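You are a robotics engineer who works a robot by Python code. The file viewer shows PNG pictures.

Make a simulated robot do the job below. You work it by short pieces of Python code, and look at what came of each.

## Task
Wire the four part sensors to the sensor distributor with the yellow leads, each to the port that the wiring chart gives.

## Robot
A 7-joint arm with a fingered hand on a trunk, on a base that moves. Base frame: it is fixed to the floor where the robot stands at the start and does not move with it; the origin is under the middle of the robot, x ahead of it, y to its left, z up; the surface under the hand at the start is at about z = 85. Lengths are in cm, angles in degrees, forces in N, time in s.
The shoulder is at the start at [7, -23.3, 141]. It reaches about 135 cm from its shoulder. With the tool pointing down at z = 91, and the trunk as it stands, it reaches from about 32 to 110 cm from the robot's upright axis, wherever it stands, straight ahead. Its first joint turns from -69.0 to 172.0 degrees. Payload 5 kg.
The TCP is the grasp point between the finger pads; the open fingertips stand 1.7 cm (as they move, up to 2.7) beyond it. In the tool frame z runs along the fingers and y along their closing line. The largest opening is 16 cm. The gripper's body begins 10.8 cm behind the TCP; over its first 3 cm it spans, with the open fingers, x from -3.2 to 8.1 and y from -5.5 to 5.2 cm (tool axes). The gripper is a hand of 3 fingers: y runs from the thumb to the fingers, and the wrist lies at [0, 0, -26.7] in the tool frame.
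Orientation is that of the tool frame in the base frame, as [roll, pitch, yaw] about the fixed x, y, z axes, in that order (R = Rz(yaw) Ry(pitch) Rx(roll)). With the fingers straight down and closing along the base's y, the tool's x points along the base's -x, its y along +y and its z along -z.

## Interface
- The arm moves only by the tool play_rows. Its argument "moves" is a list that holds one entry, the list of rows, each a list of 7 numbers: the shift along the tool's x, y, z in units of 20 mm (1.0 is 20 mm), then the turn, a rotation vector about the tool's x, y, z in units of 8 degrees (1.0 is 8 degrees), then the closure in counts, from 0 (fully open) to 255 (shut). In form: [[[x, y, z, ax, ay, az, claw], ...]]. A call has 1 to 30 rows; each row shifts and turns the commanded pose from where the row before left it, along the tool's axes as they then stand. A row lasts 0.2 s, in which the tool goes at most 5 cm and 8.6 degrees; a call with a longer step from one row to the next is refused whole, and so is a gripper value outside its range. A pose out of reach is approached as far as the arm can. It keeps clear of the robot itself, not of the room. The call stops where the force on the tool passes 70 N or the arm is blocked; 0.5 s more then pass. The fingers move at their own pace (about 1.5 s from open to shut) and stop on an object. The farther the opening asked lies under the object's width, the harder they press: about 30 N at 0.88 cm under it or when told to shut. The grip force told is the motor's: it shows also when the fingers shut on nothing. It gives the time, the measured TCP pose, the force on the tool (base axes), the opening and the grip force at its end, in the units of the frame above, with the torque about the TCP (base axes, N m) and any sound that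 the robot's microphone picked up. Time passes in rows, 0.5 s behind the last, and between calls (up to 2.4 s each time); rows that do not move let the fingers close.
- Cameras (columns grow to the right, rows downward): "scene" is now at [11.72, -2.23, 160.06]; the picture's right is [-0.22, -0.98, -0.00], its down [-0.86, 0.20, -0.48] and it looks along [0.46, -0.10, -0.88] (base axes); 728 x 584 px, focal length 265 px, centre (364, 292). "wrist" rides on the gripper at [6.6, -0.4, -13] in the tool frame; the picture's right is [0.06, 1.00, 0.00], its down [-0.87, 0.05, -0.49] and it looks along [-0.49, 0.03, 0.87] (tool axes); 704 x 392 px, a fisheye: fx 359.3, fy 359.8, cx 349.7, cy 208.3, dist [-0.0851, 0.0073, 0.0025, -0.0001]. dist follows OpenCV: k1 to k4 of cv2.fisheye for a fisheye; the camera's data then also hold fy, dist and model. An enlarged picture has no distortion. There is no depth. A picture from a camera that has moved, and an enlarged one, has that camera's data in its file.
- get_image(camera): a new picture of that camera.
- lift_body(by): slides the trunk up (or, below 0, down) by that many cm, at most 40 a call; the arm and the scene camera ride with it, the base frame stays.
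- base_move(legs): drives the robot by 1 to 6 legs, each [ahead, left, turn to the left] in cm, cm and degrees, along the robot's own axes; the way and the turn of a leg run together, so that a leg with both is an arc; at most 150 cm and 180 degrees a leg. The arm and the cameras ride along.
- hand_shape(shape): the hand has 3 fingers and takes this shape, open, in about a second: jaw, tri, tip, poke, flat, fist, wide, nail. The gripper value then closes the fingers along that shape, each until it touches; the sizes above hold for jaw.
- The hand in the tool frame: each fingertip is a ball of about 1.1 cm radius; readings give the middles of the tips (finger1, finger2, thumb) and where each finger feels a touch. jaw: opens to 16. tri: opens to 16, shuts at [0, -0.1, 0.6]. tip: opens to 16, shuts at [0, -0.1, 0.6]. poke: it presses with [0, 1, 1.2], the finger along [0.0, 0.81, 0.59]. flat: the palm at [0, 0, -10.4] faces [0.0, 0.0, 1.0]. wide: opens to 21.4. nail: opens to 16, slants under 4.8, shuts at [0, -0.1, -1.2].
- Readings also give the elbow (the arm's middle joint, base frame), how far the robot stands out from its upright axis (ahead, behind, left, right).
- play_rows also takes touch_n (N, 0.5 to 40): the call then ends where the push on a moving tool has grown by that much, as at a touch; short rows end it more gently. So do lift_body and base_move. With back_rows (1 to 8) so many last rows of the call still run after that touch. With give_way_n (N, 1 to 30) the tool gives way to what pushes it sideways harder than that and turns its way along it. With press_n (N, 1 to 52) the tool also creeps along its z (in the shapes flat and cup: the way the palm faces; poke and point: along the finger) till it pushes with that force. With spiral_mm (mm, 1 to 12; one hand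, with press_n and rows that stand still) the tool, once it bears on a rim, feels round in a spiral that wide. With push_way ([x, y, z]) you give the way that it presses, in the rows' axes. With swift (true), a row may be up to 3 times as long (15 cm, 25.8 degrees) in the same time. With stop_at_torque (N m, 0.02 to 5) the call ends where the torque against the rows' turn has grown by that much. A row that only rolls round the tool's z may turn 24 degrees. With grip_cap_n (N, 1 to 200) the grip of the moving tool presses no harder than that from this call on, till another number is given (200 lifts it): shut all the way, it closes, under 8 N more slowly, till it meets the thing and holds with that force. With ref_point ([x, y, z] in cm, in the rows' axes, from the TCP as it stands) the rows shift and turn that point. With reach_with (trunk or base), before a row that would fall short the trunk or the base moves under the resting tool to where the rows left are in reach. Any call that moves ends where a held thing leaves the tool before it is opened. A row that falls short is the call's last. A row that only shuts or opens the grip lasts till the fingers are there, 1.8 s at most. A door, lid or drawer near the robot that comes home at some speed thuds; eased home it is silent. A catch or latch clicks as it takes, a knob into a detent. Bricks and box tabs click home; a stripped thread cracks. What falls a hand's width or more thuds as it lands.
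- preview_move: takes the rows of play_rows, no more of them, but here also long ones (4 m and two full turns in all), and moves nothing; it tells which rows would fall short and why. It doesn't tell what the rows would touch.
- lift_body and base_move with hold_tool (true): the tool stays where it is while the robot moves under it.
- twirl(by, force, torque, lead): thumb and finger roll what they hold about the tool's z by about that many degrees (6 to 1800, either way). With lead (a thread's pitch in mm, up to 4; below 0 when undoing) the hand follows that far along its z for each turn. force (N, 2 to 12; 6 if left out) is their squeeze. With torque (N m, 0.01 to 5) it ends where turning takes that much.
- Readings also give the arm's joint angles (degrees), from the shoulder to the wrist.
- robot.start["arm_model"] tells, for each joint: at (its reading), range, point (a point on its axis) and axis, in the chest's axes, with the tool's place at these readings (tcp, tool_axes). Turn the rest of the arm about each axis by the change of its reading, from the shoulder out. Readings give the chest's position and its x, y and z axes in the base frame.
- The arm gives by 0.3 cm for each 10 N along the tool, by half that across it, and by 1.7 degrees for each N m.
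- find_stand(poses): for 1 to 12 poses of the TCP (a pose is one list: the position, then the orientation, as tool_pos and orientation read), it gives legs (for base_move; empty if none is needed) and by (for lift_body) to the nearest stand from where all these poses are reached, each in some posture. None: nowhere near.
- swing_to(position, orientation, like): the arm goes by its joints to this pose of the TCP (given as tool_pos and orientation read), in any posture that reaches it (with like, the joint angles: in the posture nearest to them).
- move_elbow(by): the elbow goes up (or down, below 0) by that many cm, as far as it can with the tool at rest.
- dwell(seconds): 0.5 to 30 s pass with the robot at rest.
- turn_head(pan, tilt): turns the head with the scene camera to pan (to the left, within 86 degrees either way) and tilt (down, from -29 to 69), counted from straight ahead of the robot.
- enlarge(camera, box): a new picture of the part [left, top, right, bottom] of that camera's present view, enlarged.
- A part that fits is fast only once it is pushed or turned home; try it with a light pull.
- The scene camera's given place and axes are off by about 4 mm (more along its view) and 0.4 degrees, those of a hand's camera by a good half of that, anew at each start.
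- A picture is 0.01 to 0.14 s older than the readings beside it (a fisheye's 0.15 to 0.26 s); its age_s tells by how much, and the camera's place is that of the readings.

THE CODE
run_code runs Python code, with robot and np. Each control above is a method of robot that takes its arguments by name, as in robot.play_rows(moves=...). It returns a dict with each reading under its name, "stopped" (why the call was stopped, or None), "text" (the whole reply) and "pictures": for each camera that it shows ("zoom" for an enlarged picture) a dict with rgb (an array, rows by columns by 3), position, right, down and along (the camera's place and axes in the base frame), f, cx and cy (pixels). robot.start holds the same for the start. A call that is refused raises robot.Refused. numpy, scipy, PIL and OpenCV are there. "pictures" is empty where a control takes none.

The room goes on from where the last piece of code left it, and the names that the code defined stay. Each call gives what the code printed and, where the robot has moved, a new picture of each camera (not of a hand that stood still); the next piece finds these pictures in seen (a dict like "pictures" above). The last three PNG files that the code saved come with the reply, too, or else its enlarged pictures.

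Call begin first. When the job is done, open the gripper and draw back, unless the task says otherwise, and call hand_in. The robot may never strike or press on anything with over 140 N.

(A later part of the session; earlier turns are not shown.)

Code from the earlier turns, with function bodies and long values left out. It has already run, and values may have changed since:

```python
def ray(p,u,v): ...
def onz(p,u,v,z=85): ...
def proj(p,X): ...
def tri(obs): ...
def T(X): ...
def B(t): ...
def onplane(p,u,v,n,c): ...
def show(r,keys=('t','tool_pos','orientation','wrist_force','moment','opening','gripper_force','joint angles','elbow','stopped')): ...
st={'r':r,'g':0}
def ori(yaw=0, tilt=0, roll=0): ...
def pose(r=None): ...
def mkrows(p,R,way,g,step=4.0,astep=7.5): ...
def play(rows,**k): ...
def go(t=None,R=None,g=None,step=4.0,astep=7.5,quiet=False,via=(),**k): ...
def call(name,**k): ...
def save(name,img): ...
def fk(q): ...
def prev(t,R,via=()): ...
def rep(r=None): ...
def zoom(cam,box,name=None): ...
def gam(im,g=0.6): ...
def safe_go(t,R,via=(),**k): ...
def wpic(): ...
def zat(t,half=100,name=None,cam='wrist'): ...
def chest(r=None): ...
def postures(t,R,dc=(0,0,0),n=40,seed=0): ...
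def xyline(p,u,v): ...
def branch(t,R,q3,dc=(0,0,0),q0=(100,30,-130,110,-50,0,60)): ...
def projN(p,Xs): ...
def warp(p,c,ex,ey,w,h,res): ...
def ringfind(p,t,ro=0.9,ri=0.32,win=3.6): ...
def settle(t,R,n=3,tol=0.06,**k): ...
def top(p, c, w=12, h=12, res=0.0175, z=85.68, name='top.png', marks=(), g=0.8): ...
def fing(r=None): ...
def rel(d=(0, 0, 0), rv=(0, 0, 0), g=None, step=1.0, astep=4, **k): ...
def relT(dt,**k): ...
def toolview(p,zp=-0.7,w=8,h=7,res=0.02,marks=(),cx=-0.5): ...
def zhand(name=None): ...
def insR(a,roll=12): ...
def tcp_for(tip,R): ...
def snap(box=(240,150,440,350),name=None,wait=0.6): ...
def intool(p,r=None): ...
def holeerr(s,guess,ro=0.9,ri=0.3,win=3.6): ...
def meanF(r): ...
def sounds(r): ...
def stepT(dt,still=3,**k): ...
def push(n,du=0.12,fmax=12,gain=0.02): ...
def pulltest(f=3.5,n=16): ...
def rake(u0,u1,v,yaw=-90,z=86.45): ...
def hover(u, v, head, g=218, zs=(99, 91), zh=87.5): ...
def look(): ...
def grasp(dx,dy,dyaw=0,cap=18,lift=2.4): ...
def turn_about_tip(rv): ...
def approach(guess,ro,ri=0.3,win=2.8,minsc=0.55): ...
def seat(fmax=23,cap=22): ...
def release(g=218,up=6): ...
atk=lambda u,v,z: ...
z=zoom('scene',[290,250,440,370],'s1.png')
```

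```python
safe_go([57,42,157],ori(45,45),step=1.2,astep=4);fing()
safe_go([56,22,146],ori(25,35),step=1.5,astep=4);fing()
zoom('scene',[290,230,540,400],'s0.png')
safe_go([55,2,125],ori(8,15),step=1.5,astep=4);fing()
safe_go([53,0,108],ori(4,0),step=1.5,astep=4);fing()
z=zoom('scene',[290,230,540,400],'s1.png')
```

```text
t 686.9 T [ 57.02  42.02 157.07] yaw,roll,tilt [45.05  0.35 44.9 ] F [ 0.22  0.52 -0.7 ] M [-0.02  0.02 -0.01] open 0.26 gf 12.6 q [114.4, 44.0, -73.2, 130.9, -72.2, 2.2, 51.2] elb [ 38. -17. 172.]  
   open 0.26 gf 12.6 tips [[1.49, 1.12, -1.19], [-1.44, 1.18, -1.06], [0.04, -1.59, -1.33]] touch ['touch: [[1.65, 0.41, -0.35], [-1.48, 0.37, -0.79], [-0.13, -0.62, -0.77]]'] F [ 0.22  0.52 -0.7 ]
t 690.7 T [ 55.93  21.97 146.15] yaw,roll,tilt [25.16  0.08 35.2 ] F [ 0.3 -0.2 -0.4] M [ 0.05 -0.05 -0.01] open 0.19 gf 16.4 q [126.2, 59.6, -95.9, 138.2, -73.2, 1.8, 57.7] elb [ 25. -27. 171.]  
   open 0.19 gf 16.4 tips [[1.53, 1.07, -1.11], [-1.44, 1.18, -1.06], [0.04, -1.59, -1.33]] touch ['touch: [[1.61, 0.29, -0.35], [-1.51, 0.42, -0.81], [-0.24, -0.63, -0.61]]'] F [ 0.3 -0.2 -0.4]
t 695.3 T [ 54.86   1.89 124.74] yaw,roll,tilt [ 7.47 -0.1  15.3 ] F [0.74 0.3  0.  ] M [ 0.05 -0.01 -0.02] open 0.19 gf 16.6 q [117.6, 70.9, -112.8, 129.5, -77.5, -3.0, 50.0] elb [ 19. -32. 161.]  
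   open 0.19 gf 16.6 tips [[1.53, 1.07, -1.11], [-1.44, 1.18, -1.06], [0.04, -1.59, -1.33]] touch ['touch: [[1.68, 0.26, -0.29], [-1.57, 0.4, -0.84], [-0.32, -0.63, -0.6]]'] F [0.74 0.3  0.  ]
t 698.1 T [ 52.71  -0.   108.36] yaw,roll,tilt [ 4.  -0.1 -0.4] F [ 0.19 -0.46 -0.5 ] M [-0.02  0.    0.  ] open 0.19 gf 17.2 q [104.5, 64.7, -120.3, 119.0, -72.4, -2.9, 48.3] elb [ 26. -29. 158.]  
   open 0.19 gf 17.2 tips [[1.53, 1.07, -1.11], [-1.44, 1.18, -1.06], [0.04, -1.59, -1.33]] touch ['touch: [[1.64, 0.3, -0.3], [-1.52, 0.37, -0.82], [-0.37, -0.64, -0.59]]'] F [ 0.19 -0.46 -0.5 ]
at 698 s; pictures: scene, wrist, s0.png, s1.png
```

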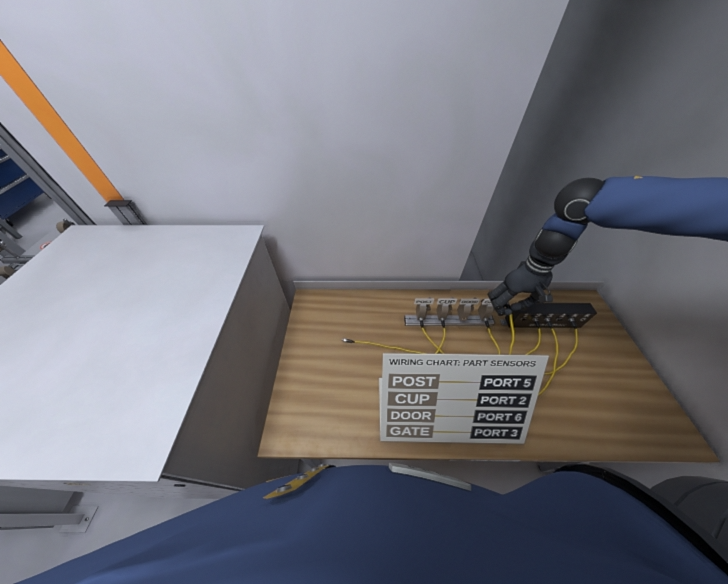

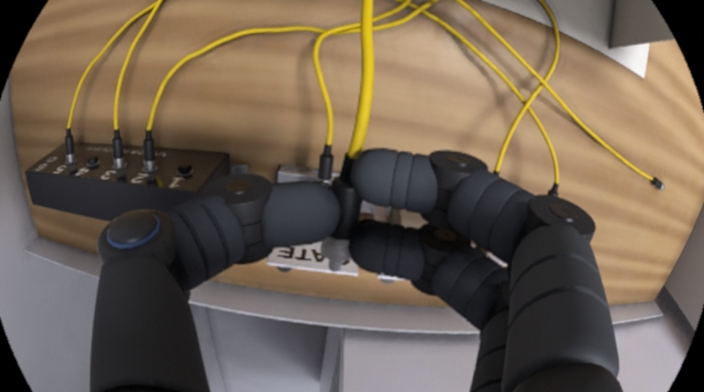

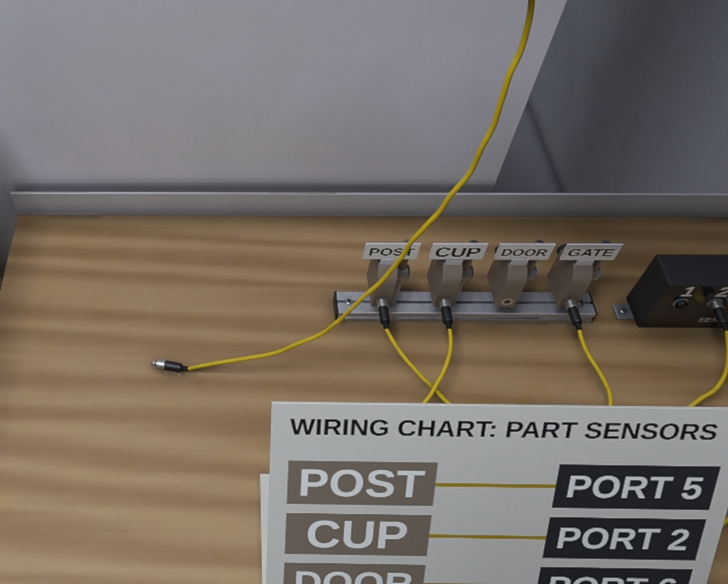

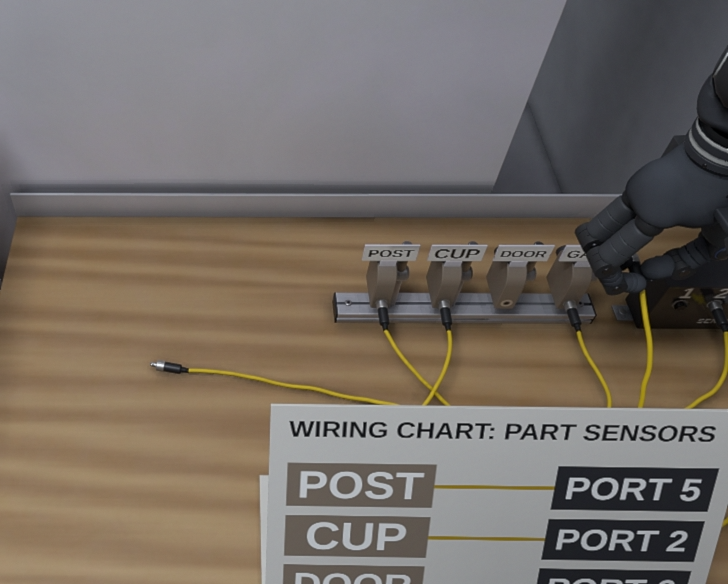

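```python
tipT=np.array([-3.55,-0.4,-0.8]);aT=np.array([-5.5,-0.42,-0.3])
Ri=insR(aT,0)
safe_go([52,6.6,96],Ri,step=1.2,astep=4)
safe_go(tcp_for([58.6,6.6,91.3],Ri),Ri,step=0.8,astep=4,touch_n=5);fing()
s=snap(name='z.png');save('top.png',toolview(s['t'],zp=-0.72,res=0.016,w=8.5,h=5))
e,sc=holeerr(s,[61.55,6.6,91.2],0.7,0.3,2.8);print(meanF(st['r']))
```

```text
t 701.5 T [52.36  6.5  95.85] yaw,roll,tilt [ 4.3  0.1 -2.7] F [ 0.89 -0.06 -0.1 ] M [-0.02  0.01  0.01] open 0.19 gf 18.0 q [91.4, 55.3, -121.4, 113.8, -63.4, -9.2, 51.7] elb [ 33. -24. 153.]  
t 704.3 T [54.9   6.84 90.82] yaw,roll,tilt [ 4.59  0.2  -3.1 ] F [ 0.72  0.08 -0.2 ] M [0.01 0.03 0.01] open 0.19 gf 18.1 q [86.7, 52.0, -121.0, 106.9, -60.1, -9.1, 48.2] elb [ 36. -22. 150.]  
   open 0.19 gf 18.1 tips [[1.52, 1.08, -1.19], [-1.44, 1.18, -1.06], [0.04, -1.59, -1.33]] touch ['touch: [[1.56, 0.27, -0.29], [-1.47, 0.53, -0.83], [-0.28, -0.69, -0.54]]'] F [ 0.72  0.08 -0.2 ]
hole [61.55  6.5  91.26] score 0.71 tip [58.64  6.66 91.37] err [ 2.91 -0.16 -0.11]
[ 0.07 -0.13 -0.27]
at 705 s; pictures: scene, wrist, z.png, top.png
```

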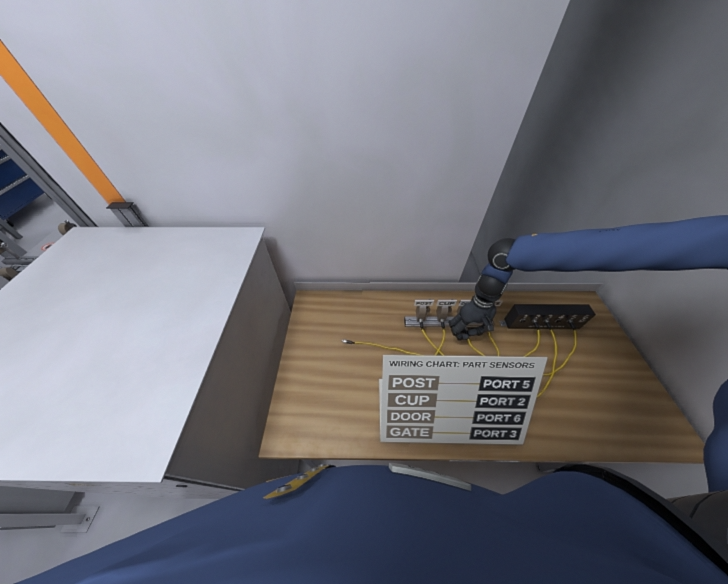

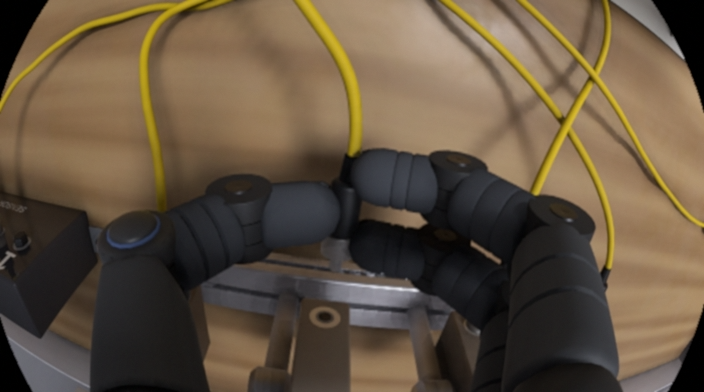

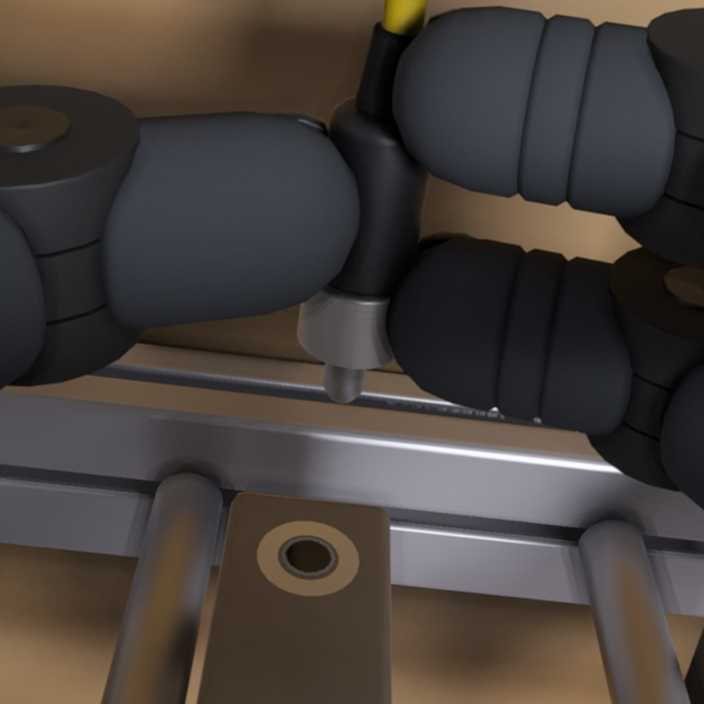

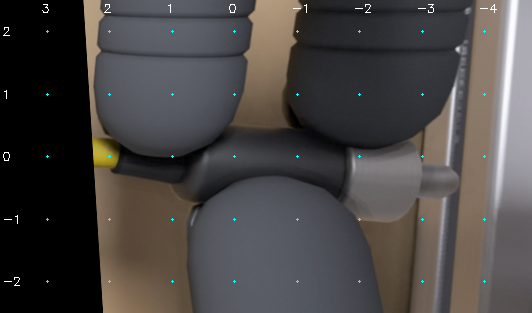

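```python
tipT=np.array([-3.53,-0.39,-0.72])
turn_about_tip([0,-0.7,0])
s=approach([61.55,6.55,91.2],0.7)
```

```text
hole [61.55  6.55 91.12] score 0.69 tip [58.51  6.71 91.15] err [ 3.04 -0.16 -0.03]
hole [61.55  6.61 91.02] score 0.65 tip [59.99  6.68 91.19] err [ 1.56 -0.07 -0.17]
t 712.4 T [58.03  6.54 90.56] yaw,roll,tilt [ 4.69  0.2  -2.6 ] F [0.86 0.79 0.5 ] M [-0.    0.01  0.04] open 0.17 gf 17.8 q [86.8, 50.3, -120.7, 103.1, -59.6, -7.4, 46.4] elb [ 37. -21. 150.] STOP stopped in row 13: the force on the tool changed by as much as was asked; the commanded pose now lies on the row's line, as far along as the tool got
   open 0.17 gf 17.8 tips [[1.51, 1.09, -1.12], [-1.44, 1.18, -1.06], [0.04, -1.59, -1.33]] touch ['touch: [[1.27, 0.29, -0.3], [-1.51, 0.5, -0.86], [-0.32, -0.58, -0.6]]'] F [0.86 0.79 0.5 ]
tip [61.68  6.39 91.11] tip px [343.13 399.59]
at 713 s; pictures: scene, wrist, z0.png, z.png
```

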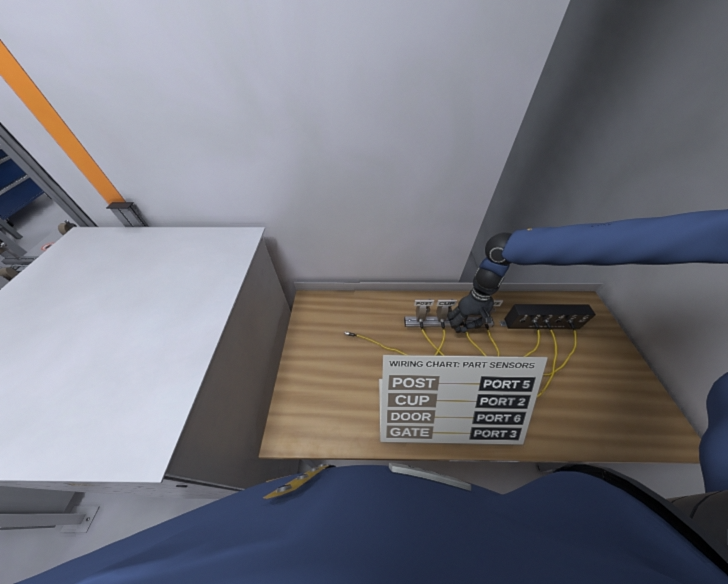

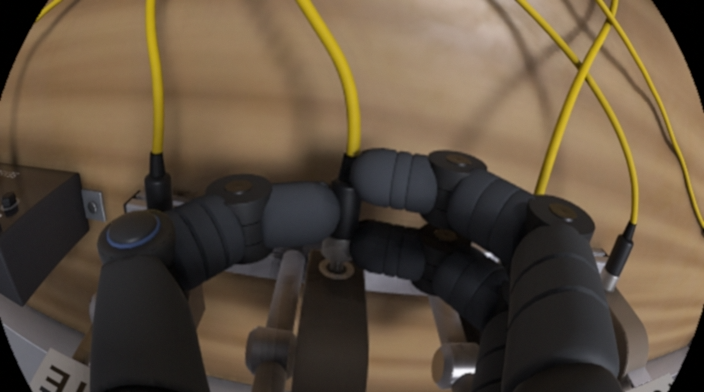

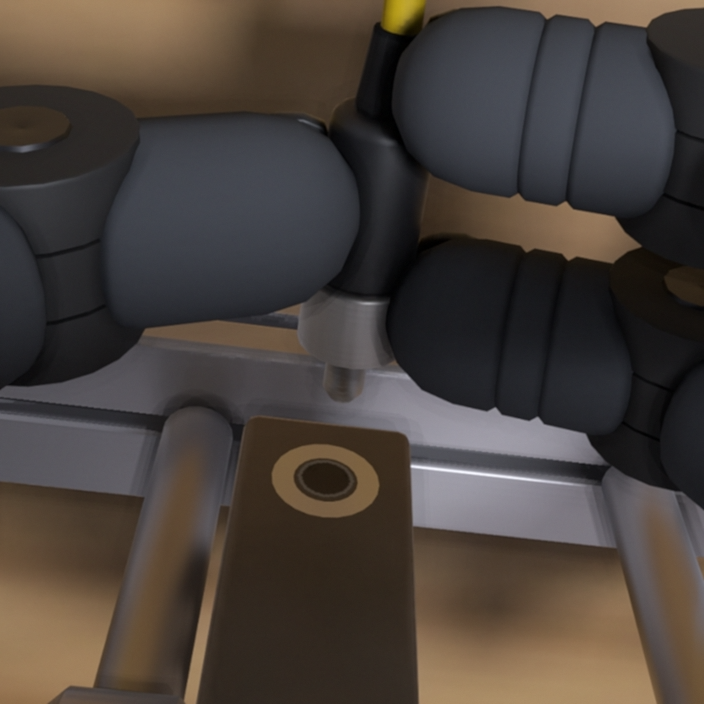

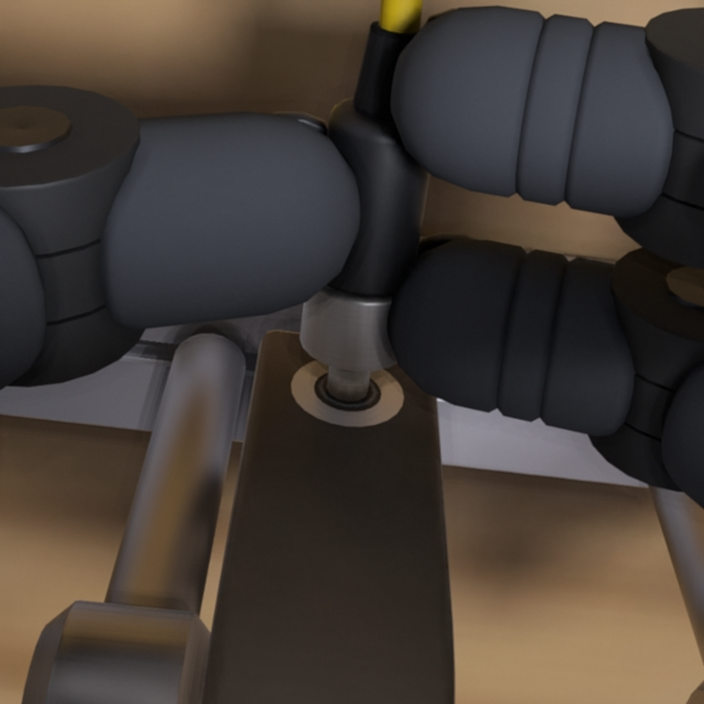

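```python
ok=seat()
```

```text
0.13 T [58.    6.52 90.59] F [-2.55  0.72  0.24] open 0.12 touch [[1.32, 0.29, -0.2], [-1.51, 0.53, -0.8], [-0.3, -0.6, -0.55]] [] 
0.26 T [58.08  6.51 90.6 ] F [-3.74  1.16 -0.02] open 0.12 touch [[1.34, 0.31, -0.21], [-1.49, 0.55, -0.82], [-0.27, -0.58, -0.48]] [] 
0.39 T [58.25  6.6  90.5 ] F [-5.42 -0.84  2.15] open 0.12 touch [[1.54, 0.32, -0.26], [-1.55, 0.45, -0.78], [-0.23, -0.57, -0.63]] [] 
0.52 T [58.3   6.57 90.52] F [-7.04  0.26  0.6 ] open 0.11 touch [[1.38, 0.29, -0.23], [-1.49, 0.5, -0.83], [-0.29, -0.64, -0.61]] [] 
0.65 T [58.26  6.68 90.6 ] F [-9.47  0.72  2.43] open 0.12 touch [[1.41, 0.25, -0.18], [-1.49, 0.56, -0.75], [-0.25, -0.55, -0.71]] [] 
0.78 T [58.31  6.69 90.65] F [-10.39  -0.63   1.26] open 0.11 touch [[1.35, 0.31, -0.18], [-1.54, 0.53, -0.79], [-0.36, -0.55, -0.6]] [] 
0.91 T [58.59  6.59 90.56] F [-10.53   0.58   1.73] open 0.06 touch [[1.43, 0.42, -0.2], [-1.61, 0.48, -0.79], [-0.3, -0.61, -0.48]] [] 
1.04 T [58.63  6.59 90.6 ] F [-8.53 -0.23 -0.3 ] open 0.05 touch [[1.3, 0.27, -0.29], [-1.44, 0.48, -0.77], [-0.33, -0.56, -0.46]] [] 
1.17 T [58.78  6.7  90.78] F [-8.95 -0.28  0.92] open 0.05 touch [[1.32, 0.32, -0.22], [-1.42, 0.54, -0.89], [-0.3, -0.59, -0.51]] ['heard: snap'] 
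0.12 T [58.74  6.57 90.73] F [-10.06  -0.68   0.1 ] open 0.05 touch [[1.36, 0.24, -0.21], [-1.6, 0.56, -0.79], [-0.29, -0.58, -0.48]] [] 
0.24 T [58.76  6.56 90.73] F [-14.44  -0.06  -0.11] open 0.05 touch [[1.26, 0.29, -0.21], [-1.69, 0.6, -0.78], [-0.3, -0.64, -0.41]] [] 
0.36 T [58.77  6.56 90.73] F [-15.12   0.1    0.34] open 0.05 touch [[1.3, 0.34, -0.19], [-1.71, 0.61, -0.84], [-0.29, -0.62, -0.52]] [] 
0.48 T [58.78  6.57 90.73] F [-20.69   0.52   1.43] open 0.05 touch [[1.3, 0.3, -0.19], [-1.66, 0.55, -0.91], [-0.33, -0.56, -0.47]] [] 
True [62.64  6.5  91.23]
at 728 s; pictures: scene, wrist, z.png
```

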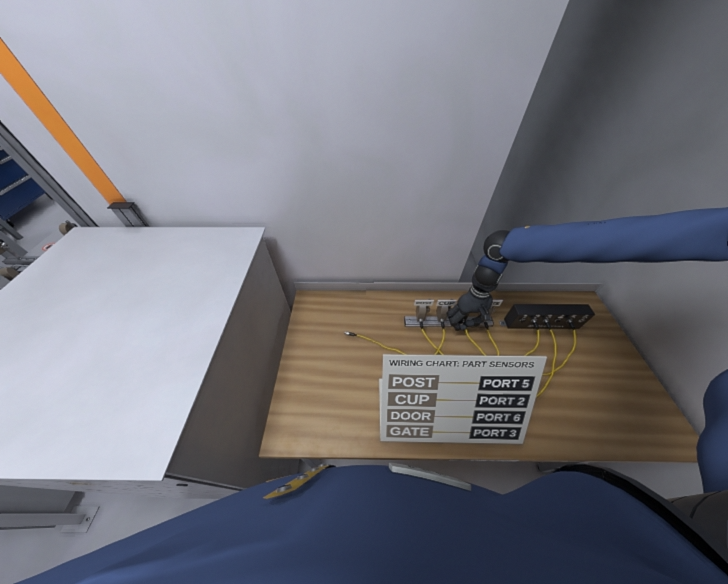

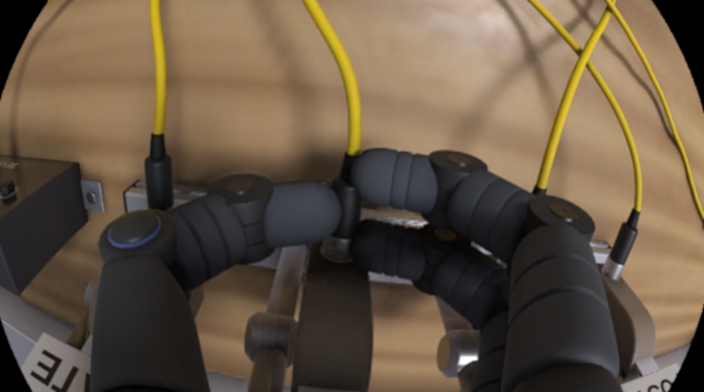

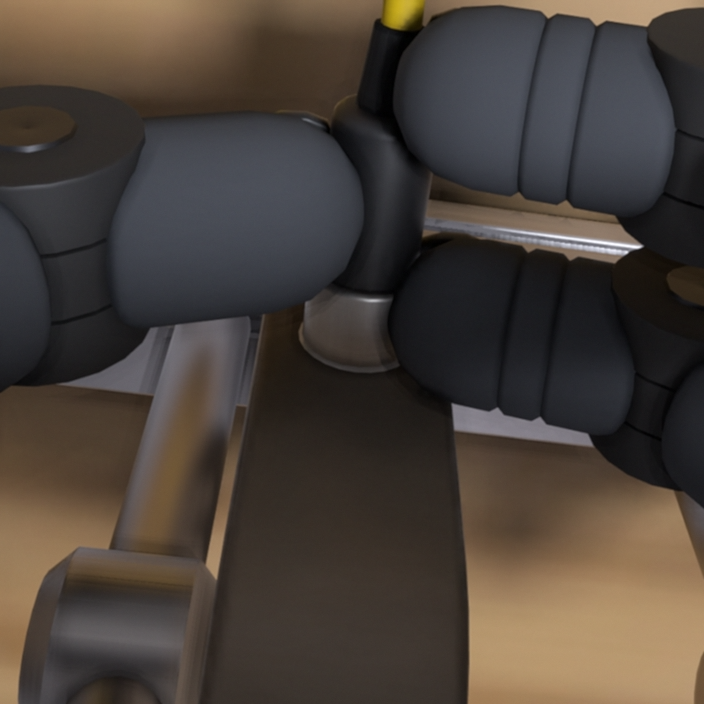

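```python
F=pulltest(2.8)
release(g=220)
s=snap(name='z.png',box=(200,60,480,340))
safe_go([56,44,104],ori(70,0),via=[([54,10,105],ori(5,0))],g=150)
call('dwell',seconds=1);w=wpic();top(w,[57,48],28,22,0.035)
```

```text
pull [58.77  6.56 90.73] [-14.79   1.78   2.98] []
  pull [58.76  6.56 90.74] [-8.57  2.32  1.64] []
  pull [58.77  6.58 90.75] [-2.69 -0.04  0.54] []
  pull [58.77  6.58 90.75] [-2.57  0.51  0.13] []
  pull [58.7   6.63 90.72] [-0.5   0.28 -2.54] []
  pull [58.69  6.64 90.76] [ 2.5   0.09 -3.82] []
  pull [58.81  6.66 90.68] [ 5.58  0.22 -4.79] []
[ 3.04  1.89 -3.44]
   open 2.29 gf 0.1 tips [[1.57, 2.21, -1.2], [-1.49, 2.26, -1.23], [-0.03, -2.29, -1.31]] touch [] F [-0.27  0.65  0.3 ]
t 741.7 T [57.35  6.52 96.84] yaw,roll,tilt [ 4.59  0.3  -2.6 ] F [-0.46 -0.19  0.5 ] M [ 0.02 -0.01  0.01] open 2.29 gf 0.1 q [92.7, 52.8, -120.0, 108.5, -64.6, -5.1, 49.4] elb [ 36. -23. 153.]  
t 745.4 T [ 56.36  44.1  103.85] yaw,roll,tilt [69.8  0.  -0.3] F [-0.42 -0.28 -0.6 ] M [-0.01  0.02  0.01] open 6.58 gf 0.0 q [95.8, 18.5, -113.8, 110.3, -67.8, -2.5, 20.5] elb [ 53.   5. 157.]
at 746 s; pictures: scene, wrist, z.png, top.png
```

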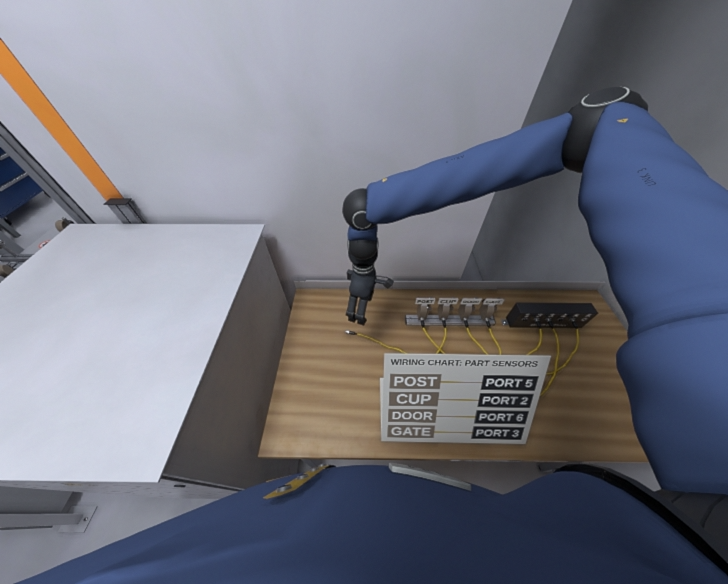

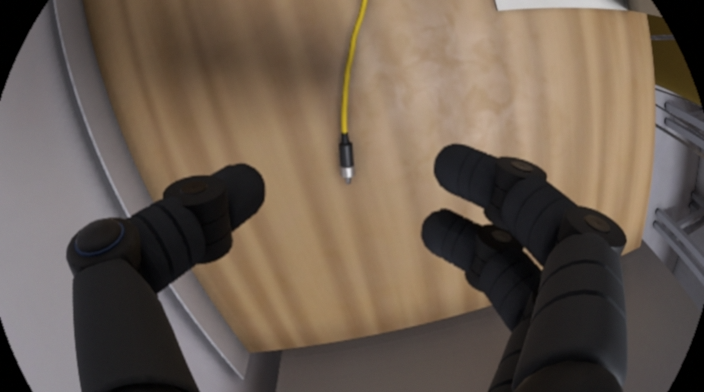

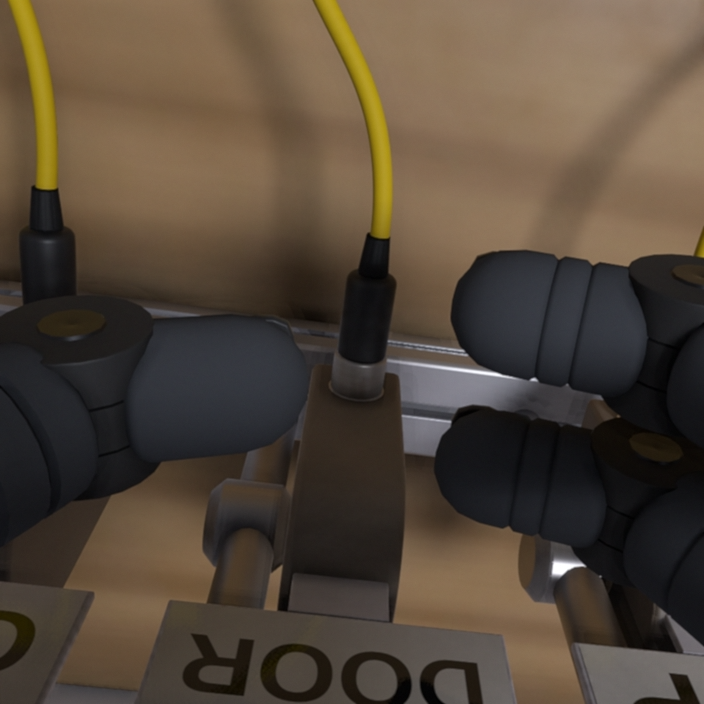

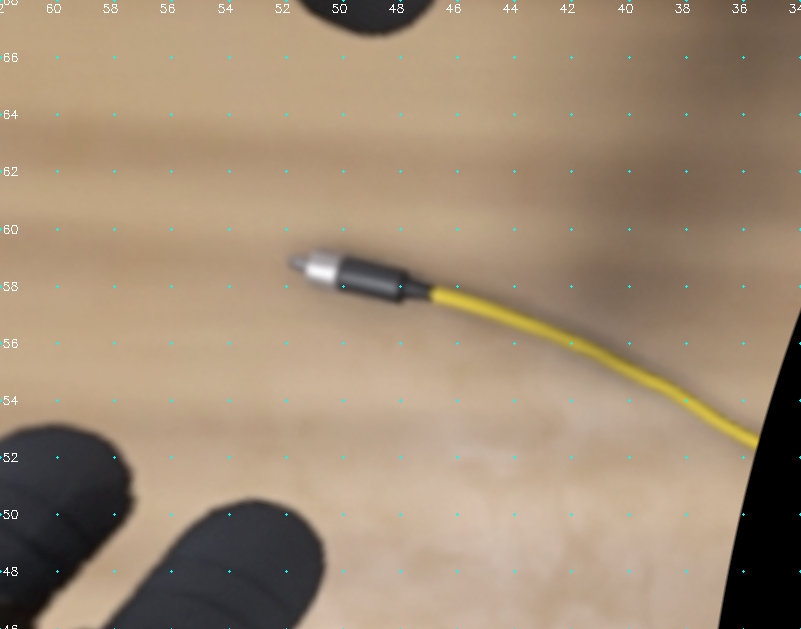

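```python
play([[0,0,0,0,0,0,218]])
s=hover(58.7,51.0,77.5)
```

```text
t 749.2 T [57.76 48.38 99.19] yaw,roll,tilt [80.5  0.1  0.2] F [-0.99  0.57  0.5 ] M [-0.01 -0.   -0.01] open 2.25 gf 0.1 q [93.9, 13.4, -116.1, 104.6, -64.6, -2.7, 9.2] elb [ 54.  10. 154.]  
   open 2.25 gf 0.1 tips [[1.46, 2.23, -1.26], [-1.5, 2.21, -1.22], [0.02, -2.33, -1.34]] touch [] F [-0.04  0.09 -0.1 ]
t 753.5 T [57.84 48.23 90.8 ] yaw,roll,tilt [80.5 -0.  -0.1] F [-0.22  0.02  0.3 ] M [-0.   -0.04  0.02] open 2.25 gf 0.0 q [87.8, 11.8, -119.3, 99.0, -61.0, -6.9, 5.7] elb [ 55.  12. 148.]  
t 755.2 T [57.98 48.16 87.33] yaw,roll,tilt [80.5 -0.  -0.1] F [ 0.65 -0.27  0.3 ] M [-0.05  0.01  0.01] open 2.25 gf 0.1 q [85.3, 11.3, -120.3, 96.4, -59.6, -8.2, 3.8] elb [ 54.  12. 146.]
at 756 s; pictures: scene, wrist, top.png
```

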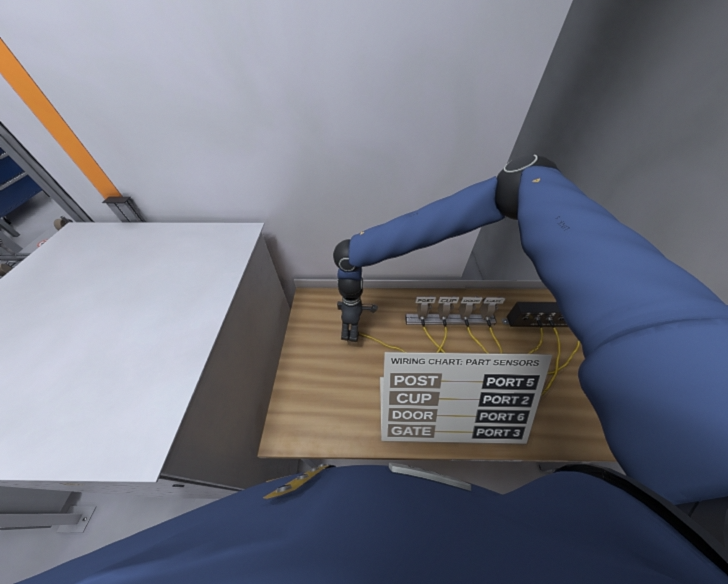

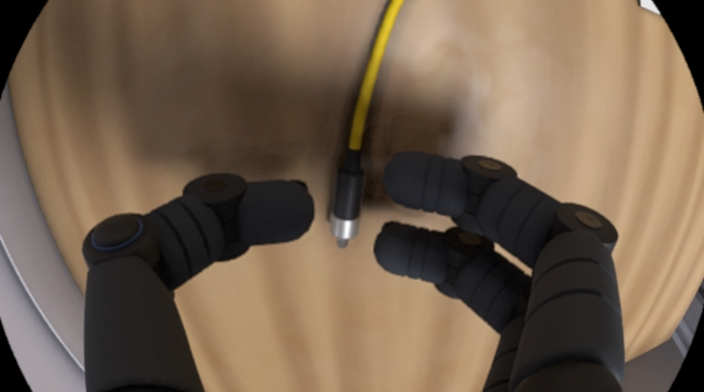

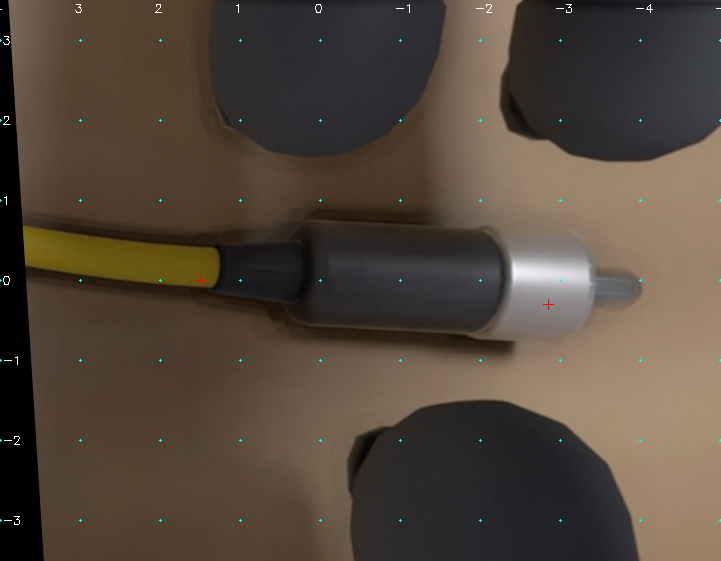

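```python
s=grasp(-0.27,0.16)
```

```text
t 759.5 T [57.93 48.39 84.82] yaw,roll,tilt [80.5 -0.  -0.1] F [ 0.04 -0.63  1.8 ] M [-0.   -0.04  0.  ] open 2.25 gf 0.1 q [83.3, 10.7, -120.9, 94.4, -58.5, -9.3, 2.6] elb [ 54.  13. 144.] STOP stopped in row 7: the force on the tool changed by as much as was asked; the commanded pose now lies on the row's line, as far along as the tool got
   open 2.25 gf 0.1 tips [[1.46, 2.23, -1.26], [-1.5, 2.21, -1.22], [0.02, -2.33, -1.34]] touch ['touch: [-, -, [0.01, -2.32, -0.15]]'] F [ 0.04 -0.63  1.8 ]
   open 0.64 gf 4.9 tips [[1.56, 1.32, -1.14], [-1.47, 1.36, -1.22], [0.05, -1.59, -1.32]] touch ['touch: [[1.49, 0.74, -0.55], [-1.48, 0.71, -0.76], [-0.07, -0.7, -0.95]]'] F [-0.55 -0.23  2.9 ]
t 763.3 T [57.94 48.26 87.16] yaw,roll,tilt [80.4  0.  -0.1] F [-0.6 -0.9 -0.4] M [-0.02 -0.01  0.01] open 0.59 gf 4.6 q [84.6, 11.3, -119.9, 96.2, -59.9, -8.7, 3.6] elb [ 54.  12. 145.]  
   open 0.59 gf 4.6 tips [[1.54, 1.25, -1.14], [-1.47, 1.32, -1.13], [0.05, -1.59, -1.32]] touch ['touch: [[1.52, 0.48, -0.78], [-1.6, 0.43, -0.8], [-0.12, -0.75, -0.99]]'] F [-0.6 -0.9 -0.4]
   open 0.38 gf 17.3 tips [[1.52, 1.19, -1.1], [-1.46, 1.18, -1.08], [0.02, -1.4, -1.4]] touch ['touch: [[1.5, 0.47, -0.72], [-1.57, 0.36, -0.89], [-0.14, -0.57, -1.1]]'] F [ 0.45 -0.57 -0.2 ]
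at 766 s; pictures: scene, wrist, top.png
```

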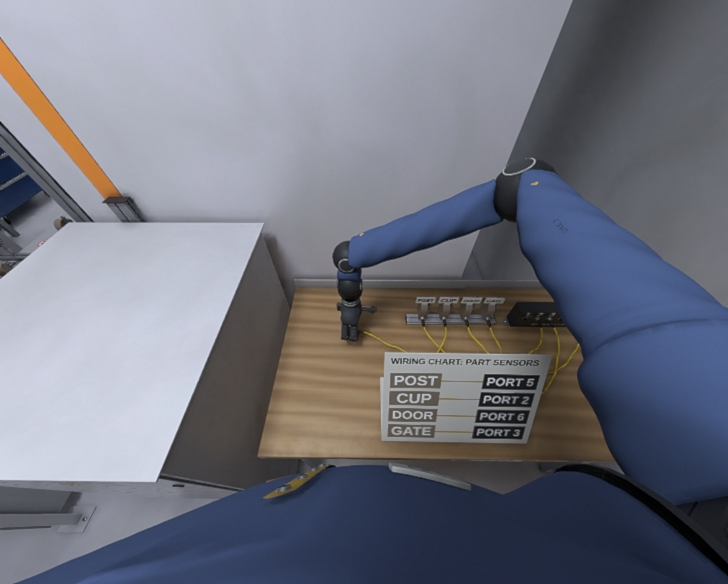

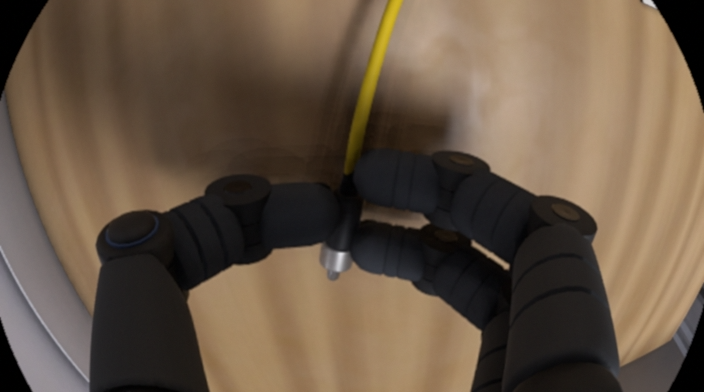

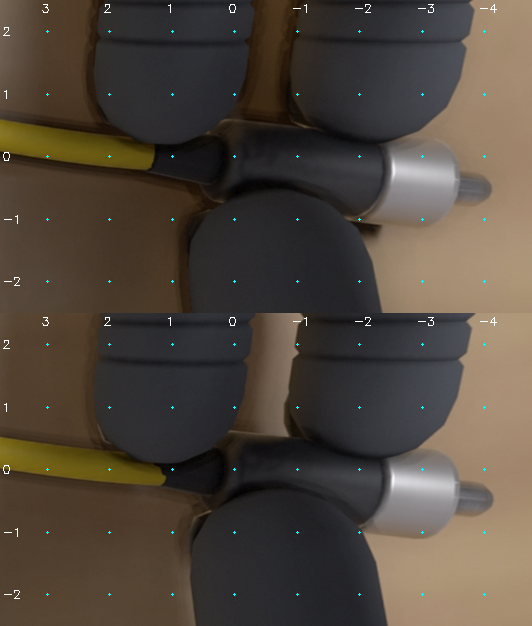

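```python
safe_go([54,22,116],ori(35,0),via=[([56,42,99],ori(72,0))],step=2,astep=5);fing()
safe_go([53,-12,116],ori(0,5),step=2,astep=5);fing()
safe_go([49,-37.5,99],ori(0,0),via=[([50,-30,108],ori(0,3))],step=2,astep=5);fing()
s=snap(name='z.png');save('top.png',toolview(s['t'],zp=-0.72,res=0.016,w=8.5,h=5))
zoom('scene',[400,270,640,410],'s.png')
```

```text
t 770.2 T [ 54.01  21.86 115.94] yaw,roll,tilt [35.6 -0.2 -0. ] F [-1.06 -0.33  0.4 ] M [0.02 0.01 0.04] open 0.37 gf 18.3 q [109.2, 42.8, -116.3, 124.6, -71.8, 3.8, 43.8] elb [ 41. -16. 165.]  
   open 0.37 gf 18.3 tips [[1.52, 1.19, -1.1], [-1.46, 1.18, -1.08], [0.02, -1.4, -1.4]] touch ['touch: [[1.54, 0.44, -0.68], [-1.66, 0.4, -0.97], [-0.1, -0.57, -1.14]]'] F [-1.06 -0.33  0.4 ]
t 774.5 T [ 52.86 -11.86 115.94] yaw,roll,tilt [-0.  -0.   4.9] F [-1.08  0.53 -0.3 ] M [-0.02  0.    0.  ] open 0.36 gf 17.6 q [114.5, 77.3, -119.8, 117.0, -78.7, -1.4, 38.6] elb [ 14. -34. 158.]  
   open 0.36 gf 17.6 tips [[1.52, 1.06, -1.28], [-1.46, 1.18, -1.08], [0.02, -1.4, -1.4]] touch ['touch: [[1.54, 0.34, -0.61], [-1.61, 0.43, -1.01], [-0.23, -0.64, -1.0]]'] F [-1.08  0.53 -0.3 ]
t 778.5 T [ 49.17 -37.5   99.11] yaw,roll,tilt [0.  0.2 0.2] F [-0.51  0.44 -0.3 ] M [ 0.   -0.01  0.  ] open 0.38 gf 17.6 q [98.1, 83.0, -121.4, 87.9, -66.4, 1.5, 5.2] elb [  9. -36. 153.]  
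   open 0.38 gf 17.6 tips [[1.52, 1.06, -1.28], [-1.46, 1.18, -1.08], [0.02, -1.4, -1.4]] touch ['touch: [[1.49, 0.42, -0.72], [-1.61, 0.41, -0.99], [-0.28, -0.58, -1.04]]'] F [-0.51  0.44 -0.3 ]
at 779 s; pictures: scene, wrist, z.png, top.png, s.png
```

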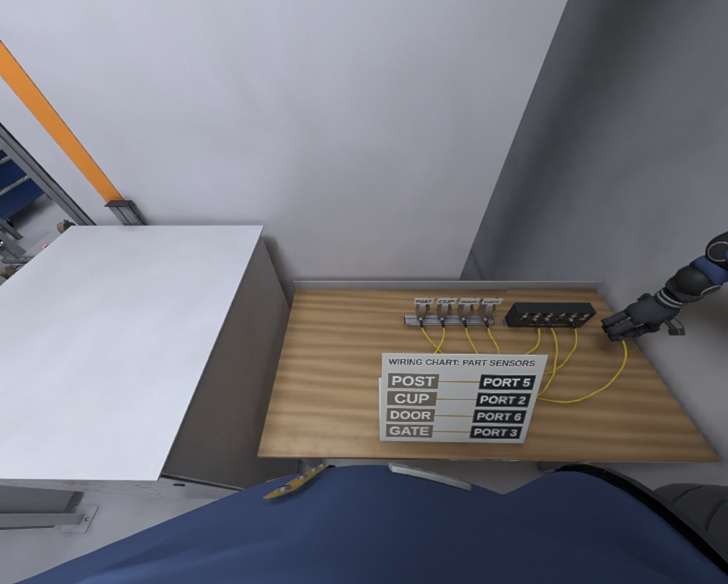

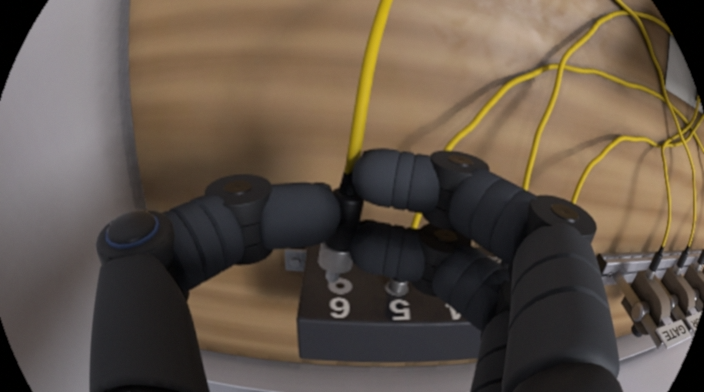

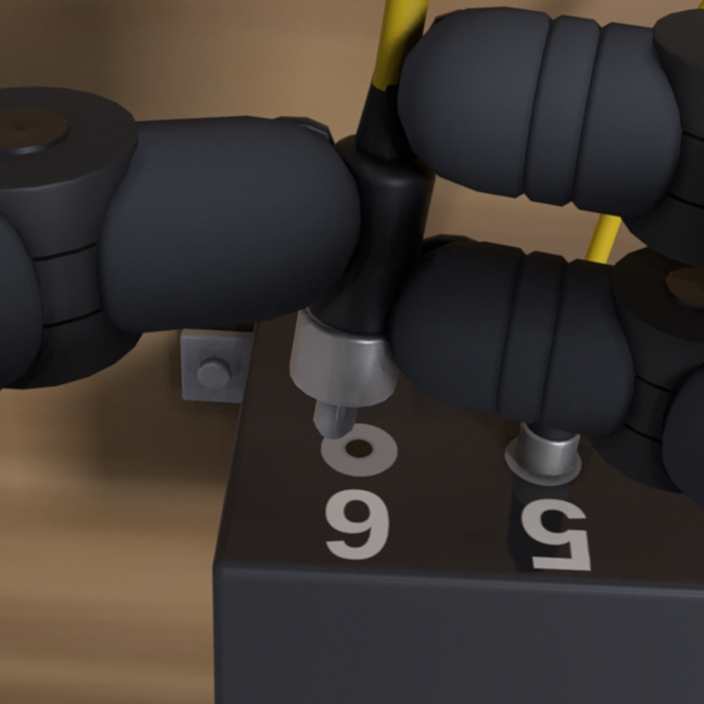

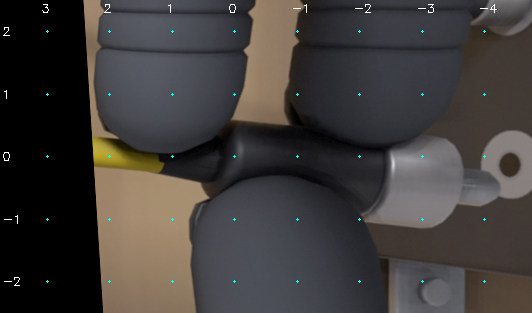

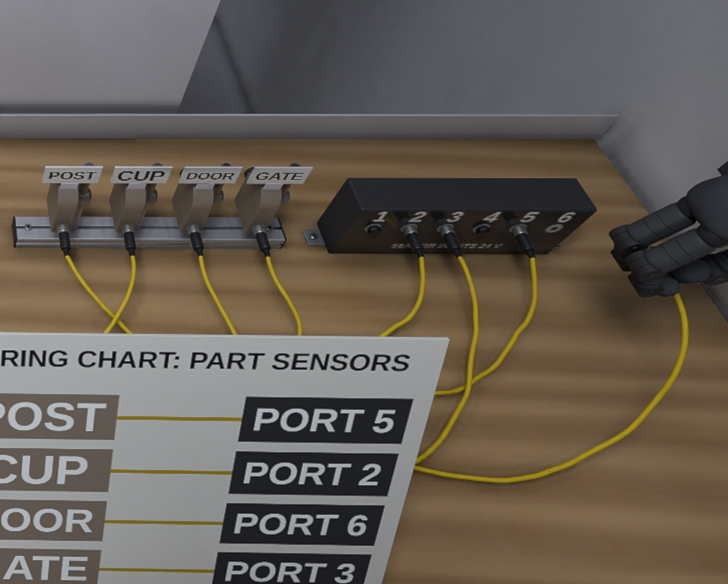

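```python
edge=T(onz(s['w'],130,100));print('table edge',edge);assert edge[1]<-56.5
tipT=np.array([-4.05,-0.51,-0.87]);aT=np.array([-5.5,-0.58,-0.2])
Ri=insR(aT,12)
safe_go(tcp_for([55.5,-37.5,92.4],Ri),Ri,step=1.0,astep=3)
r=safe_go(tcp_for([58.6,-37.5,91.3],Ri),Ri,step=0.6,astep=4,touch_n=4);fing()
s=snap(name='z.png');save('top.png',toolview(s['t'],zp=-0.72,res=0.016,w=8.5,h=5))
e,sc=holeerr(s,[61.5,-37.5,91.2])
```

```text
table edge [ 48.09 -57.33  85.  ]
t 781.1 T [ 51.17 -37.1   91.54] yaw,roll,tilt [ 5.74 12.1  -1.23] F [ 0.68  0.71 -0.8 ] M [0.02 0.02 0.  ] open 0.38 gf 18.1 q [81.5, 74.8, -115.2, 71.7, -59.8, 19.3, -6.6] elb [ 17. -34. 150.]  
t 782.9 T [ 54.64 -37.3   90.66] yaw,roll,tilt [ 6.43 12.   -0.82] F [-0.09 -0.04 -1.2 ] M [ 0.04 -0.02  0.03] open 0.35 gf 18.0 q [80.2, 71.0, -114.8, 66.3, -59.3, 21.6, -7.8] elb [ 20. -32. 149.]  
   open 0.35 gf 18.0 tips [[1.52, 1.06, -1.28], [-1.46, 1.18, -1.08], [0.02, -1.4, -1.4]] touch ['touch: [[1.5, 0.44, -0.68], [-1.58, 0.38, -1.04], [-0.22, -0.58, -0.95]]'] F [-0.09 -0.04 -1.2 ]
hole [ 61.5  -37.5   91.22] score 0.94 tip [ 58.89 -37.59  91.31] err [ 2.61  0.09 -0.09]
at 783 s; pictures: scene, wrist, z.png, top.png
```

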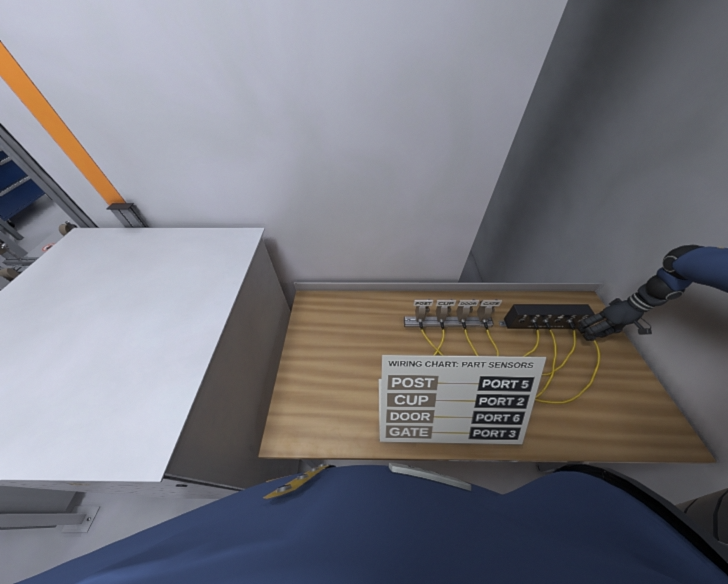

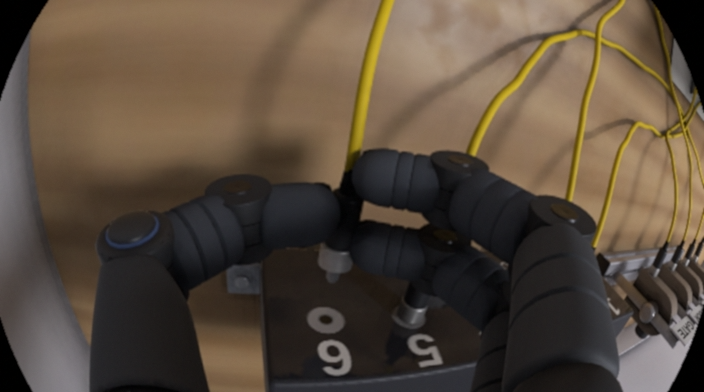

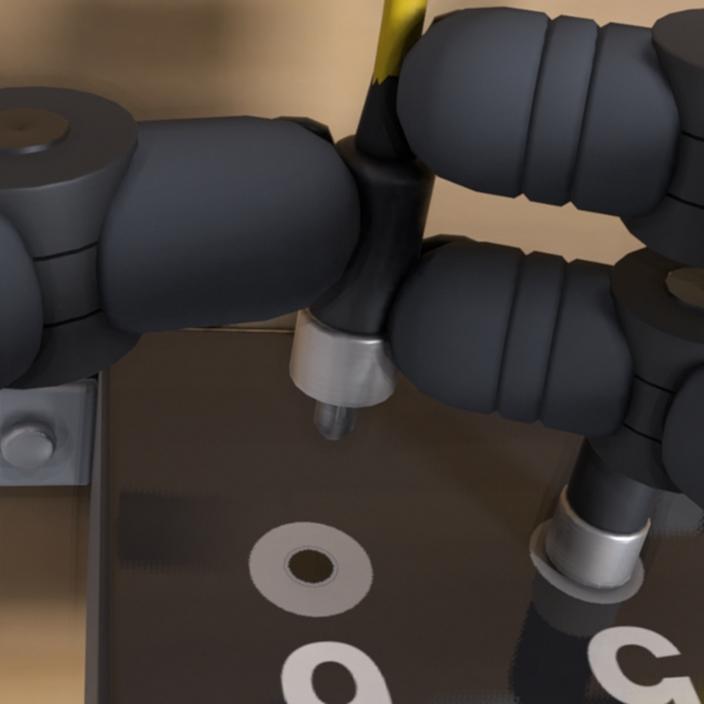

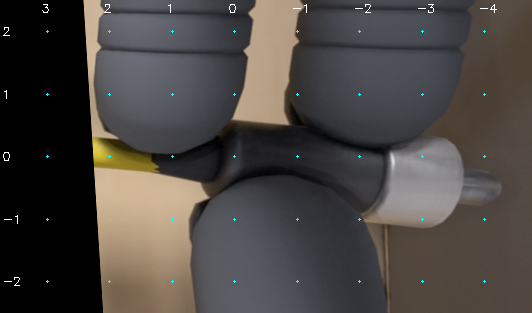

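```python
s=approach([61.55,-37.5,91.15],0.9,win=3.2)
```

```text
hole [ 61.55 -37.5   91.17] score 0.94 tip [ 58.87 -37.59  91.32] err [ 2.68  0.09 -0.15]
hole [ 61.55 -37.48  91.11] score 0.93 tip [ 60.13 -37.52  91.14] err [ 1.42  0.04 -0.03]
t 789.9 T [ 57.63 -37.14  90.46] yaw,roll,tilt [ 6.25 12.1  -0.72] F [-0.18 -0.08  0.  ] M [-0.05  0.04 -0.02] open 0.31 gf 18.0 q [79.5, 67.6, -114.4, 61.8, -59.8, 23.2, -8.5] elb [ 23. -31. 148.] STOP stopped in row 15: the force on the tool changed by as much as was asked; the commanded pose now lies on the row's line, as far along as the tool got
   open 0.31 gf 18.0 tips [[1.52, 1.06, -1.28], [-1.46, 1.18, -1.08], [0.02, -1.4, -1.4]] touch ['touch: [[1.43, 0.31, -0.64], [-1.53, 0.41, -0.95], [-0.27, -0.63, -0.83]]'] F [-0.18 -0.08  0.  ]
tip [ 61.9  -37.52  91.02] tip px [332.45 435.4 ]
at 790 s; pictures: scene, wrist, z0.png, z.png
```

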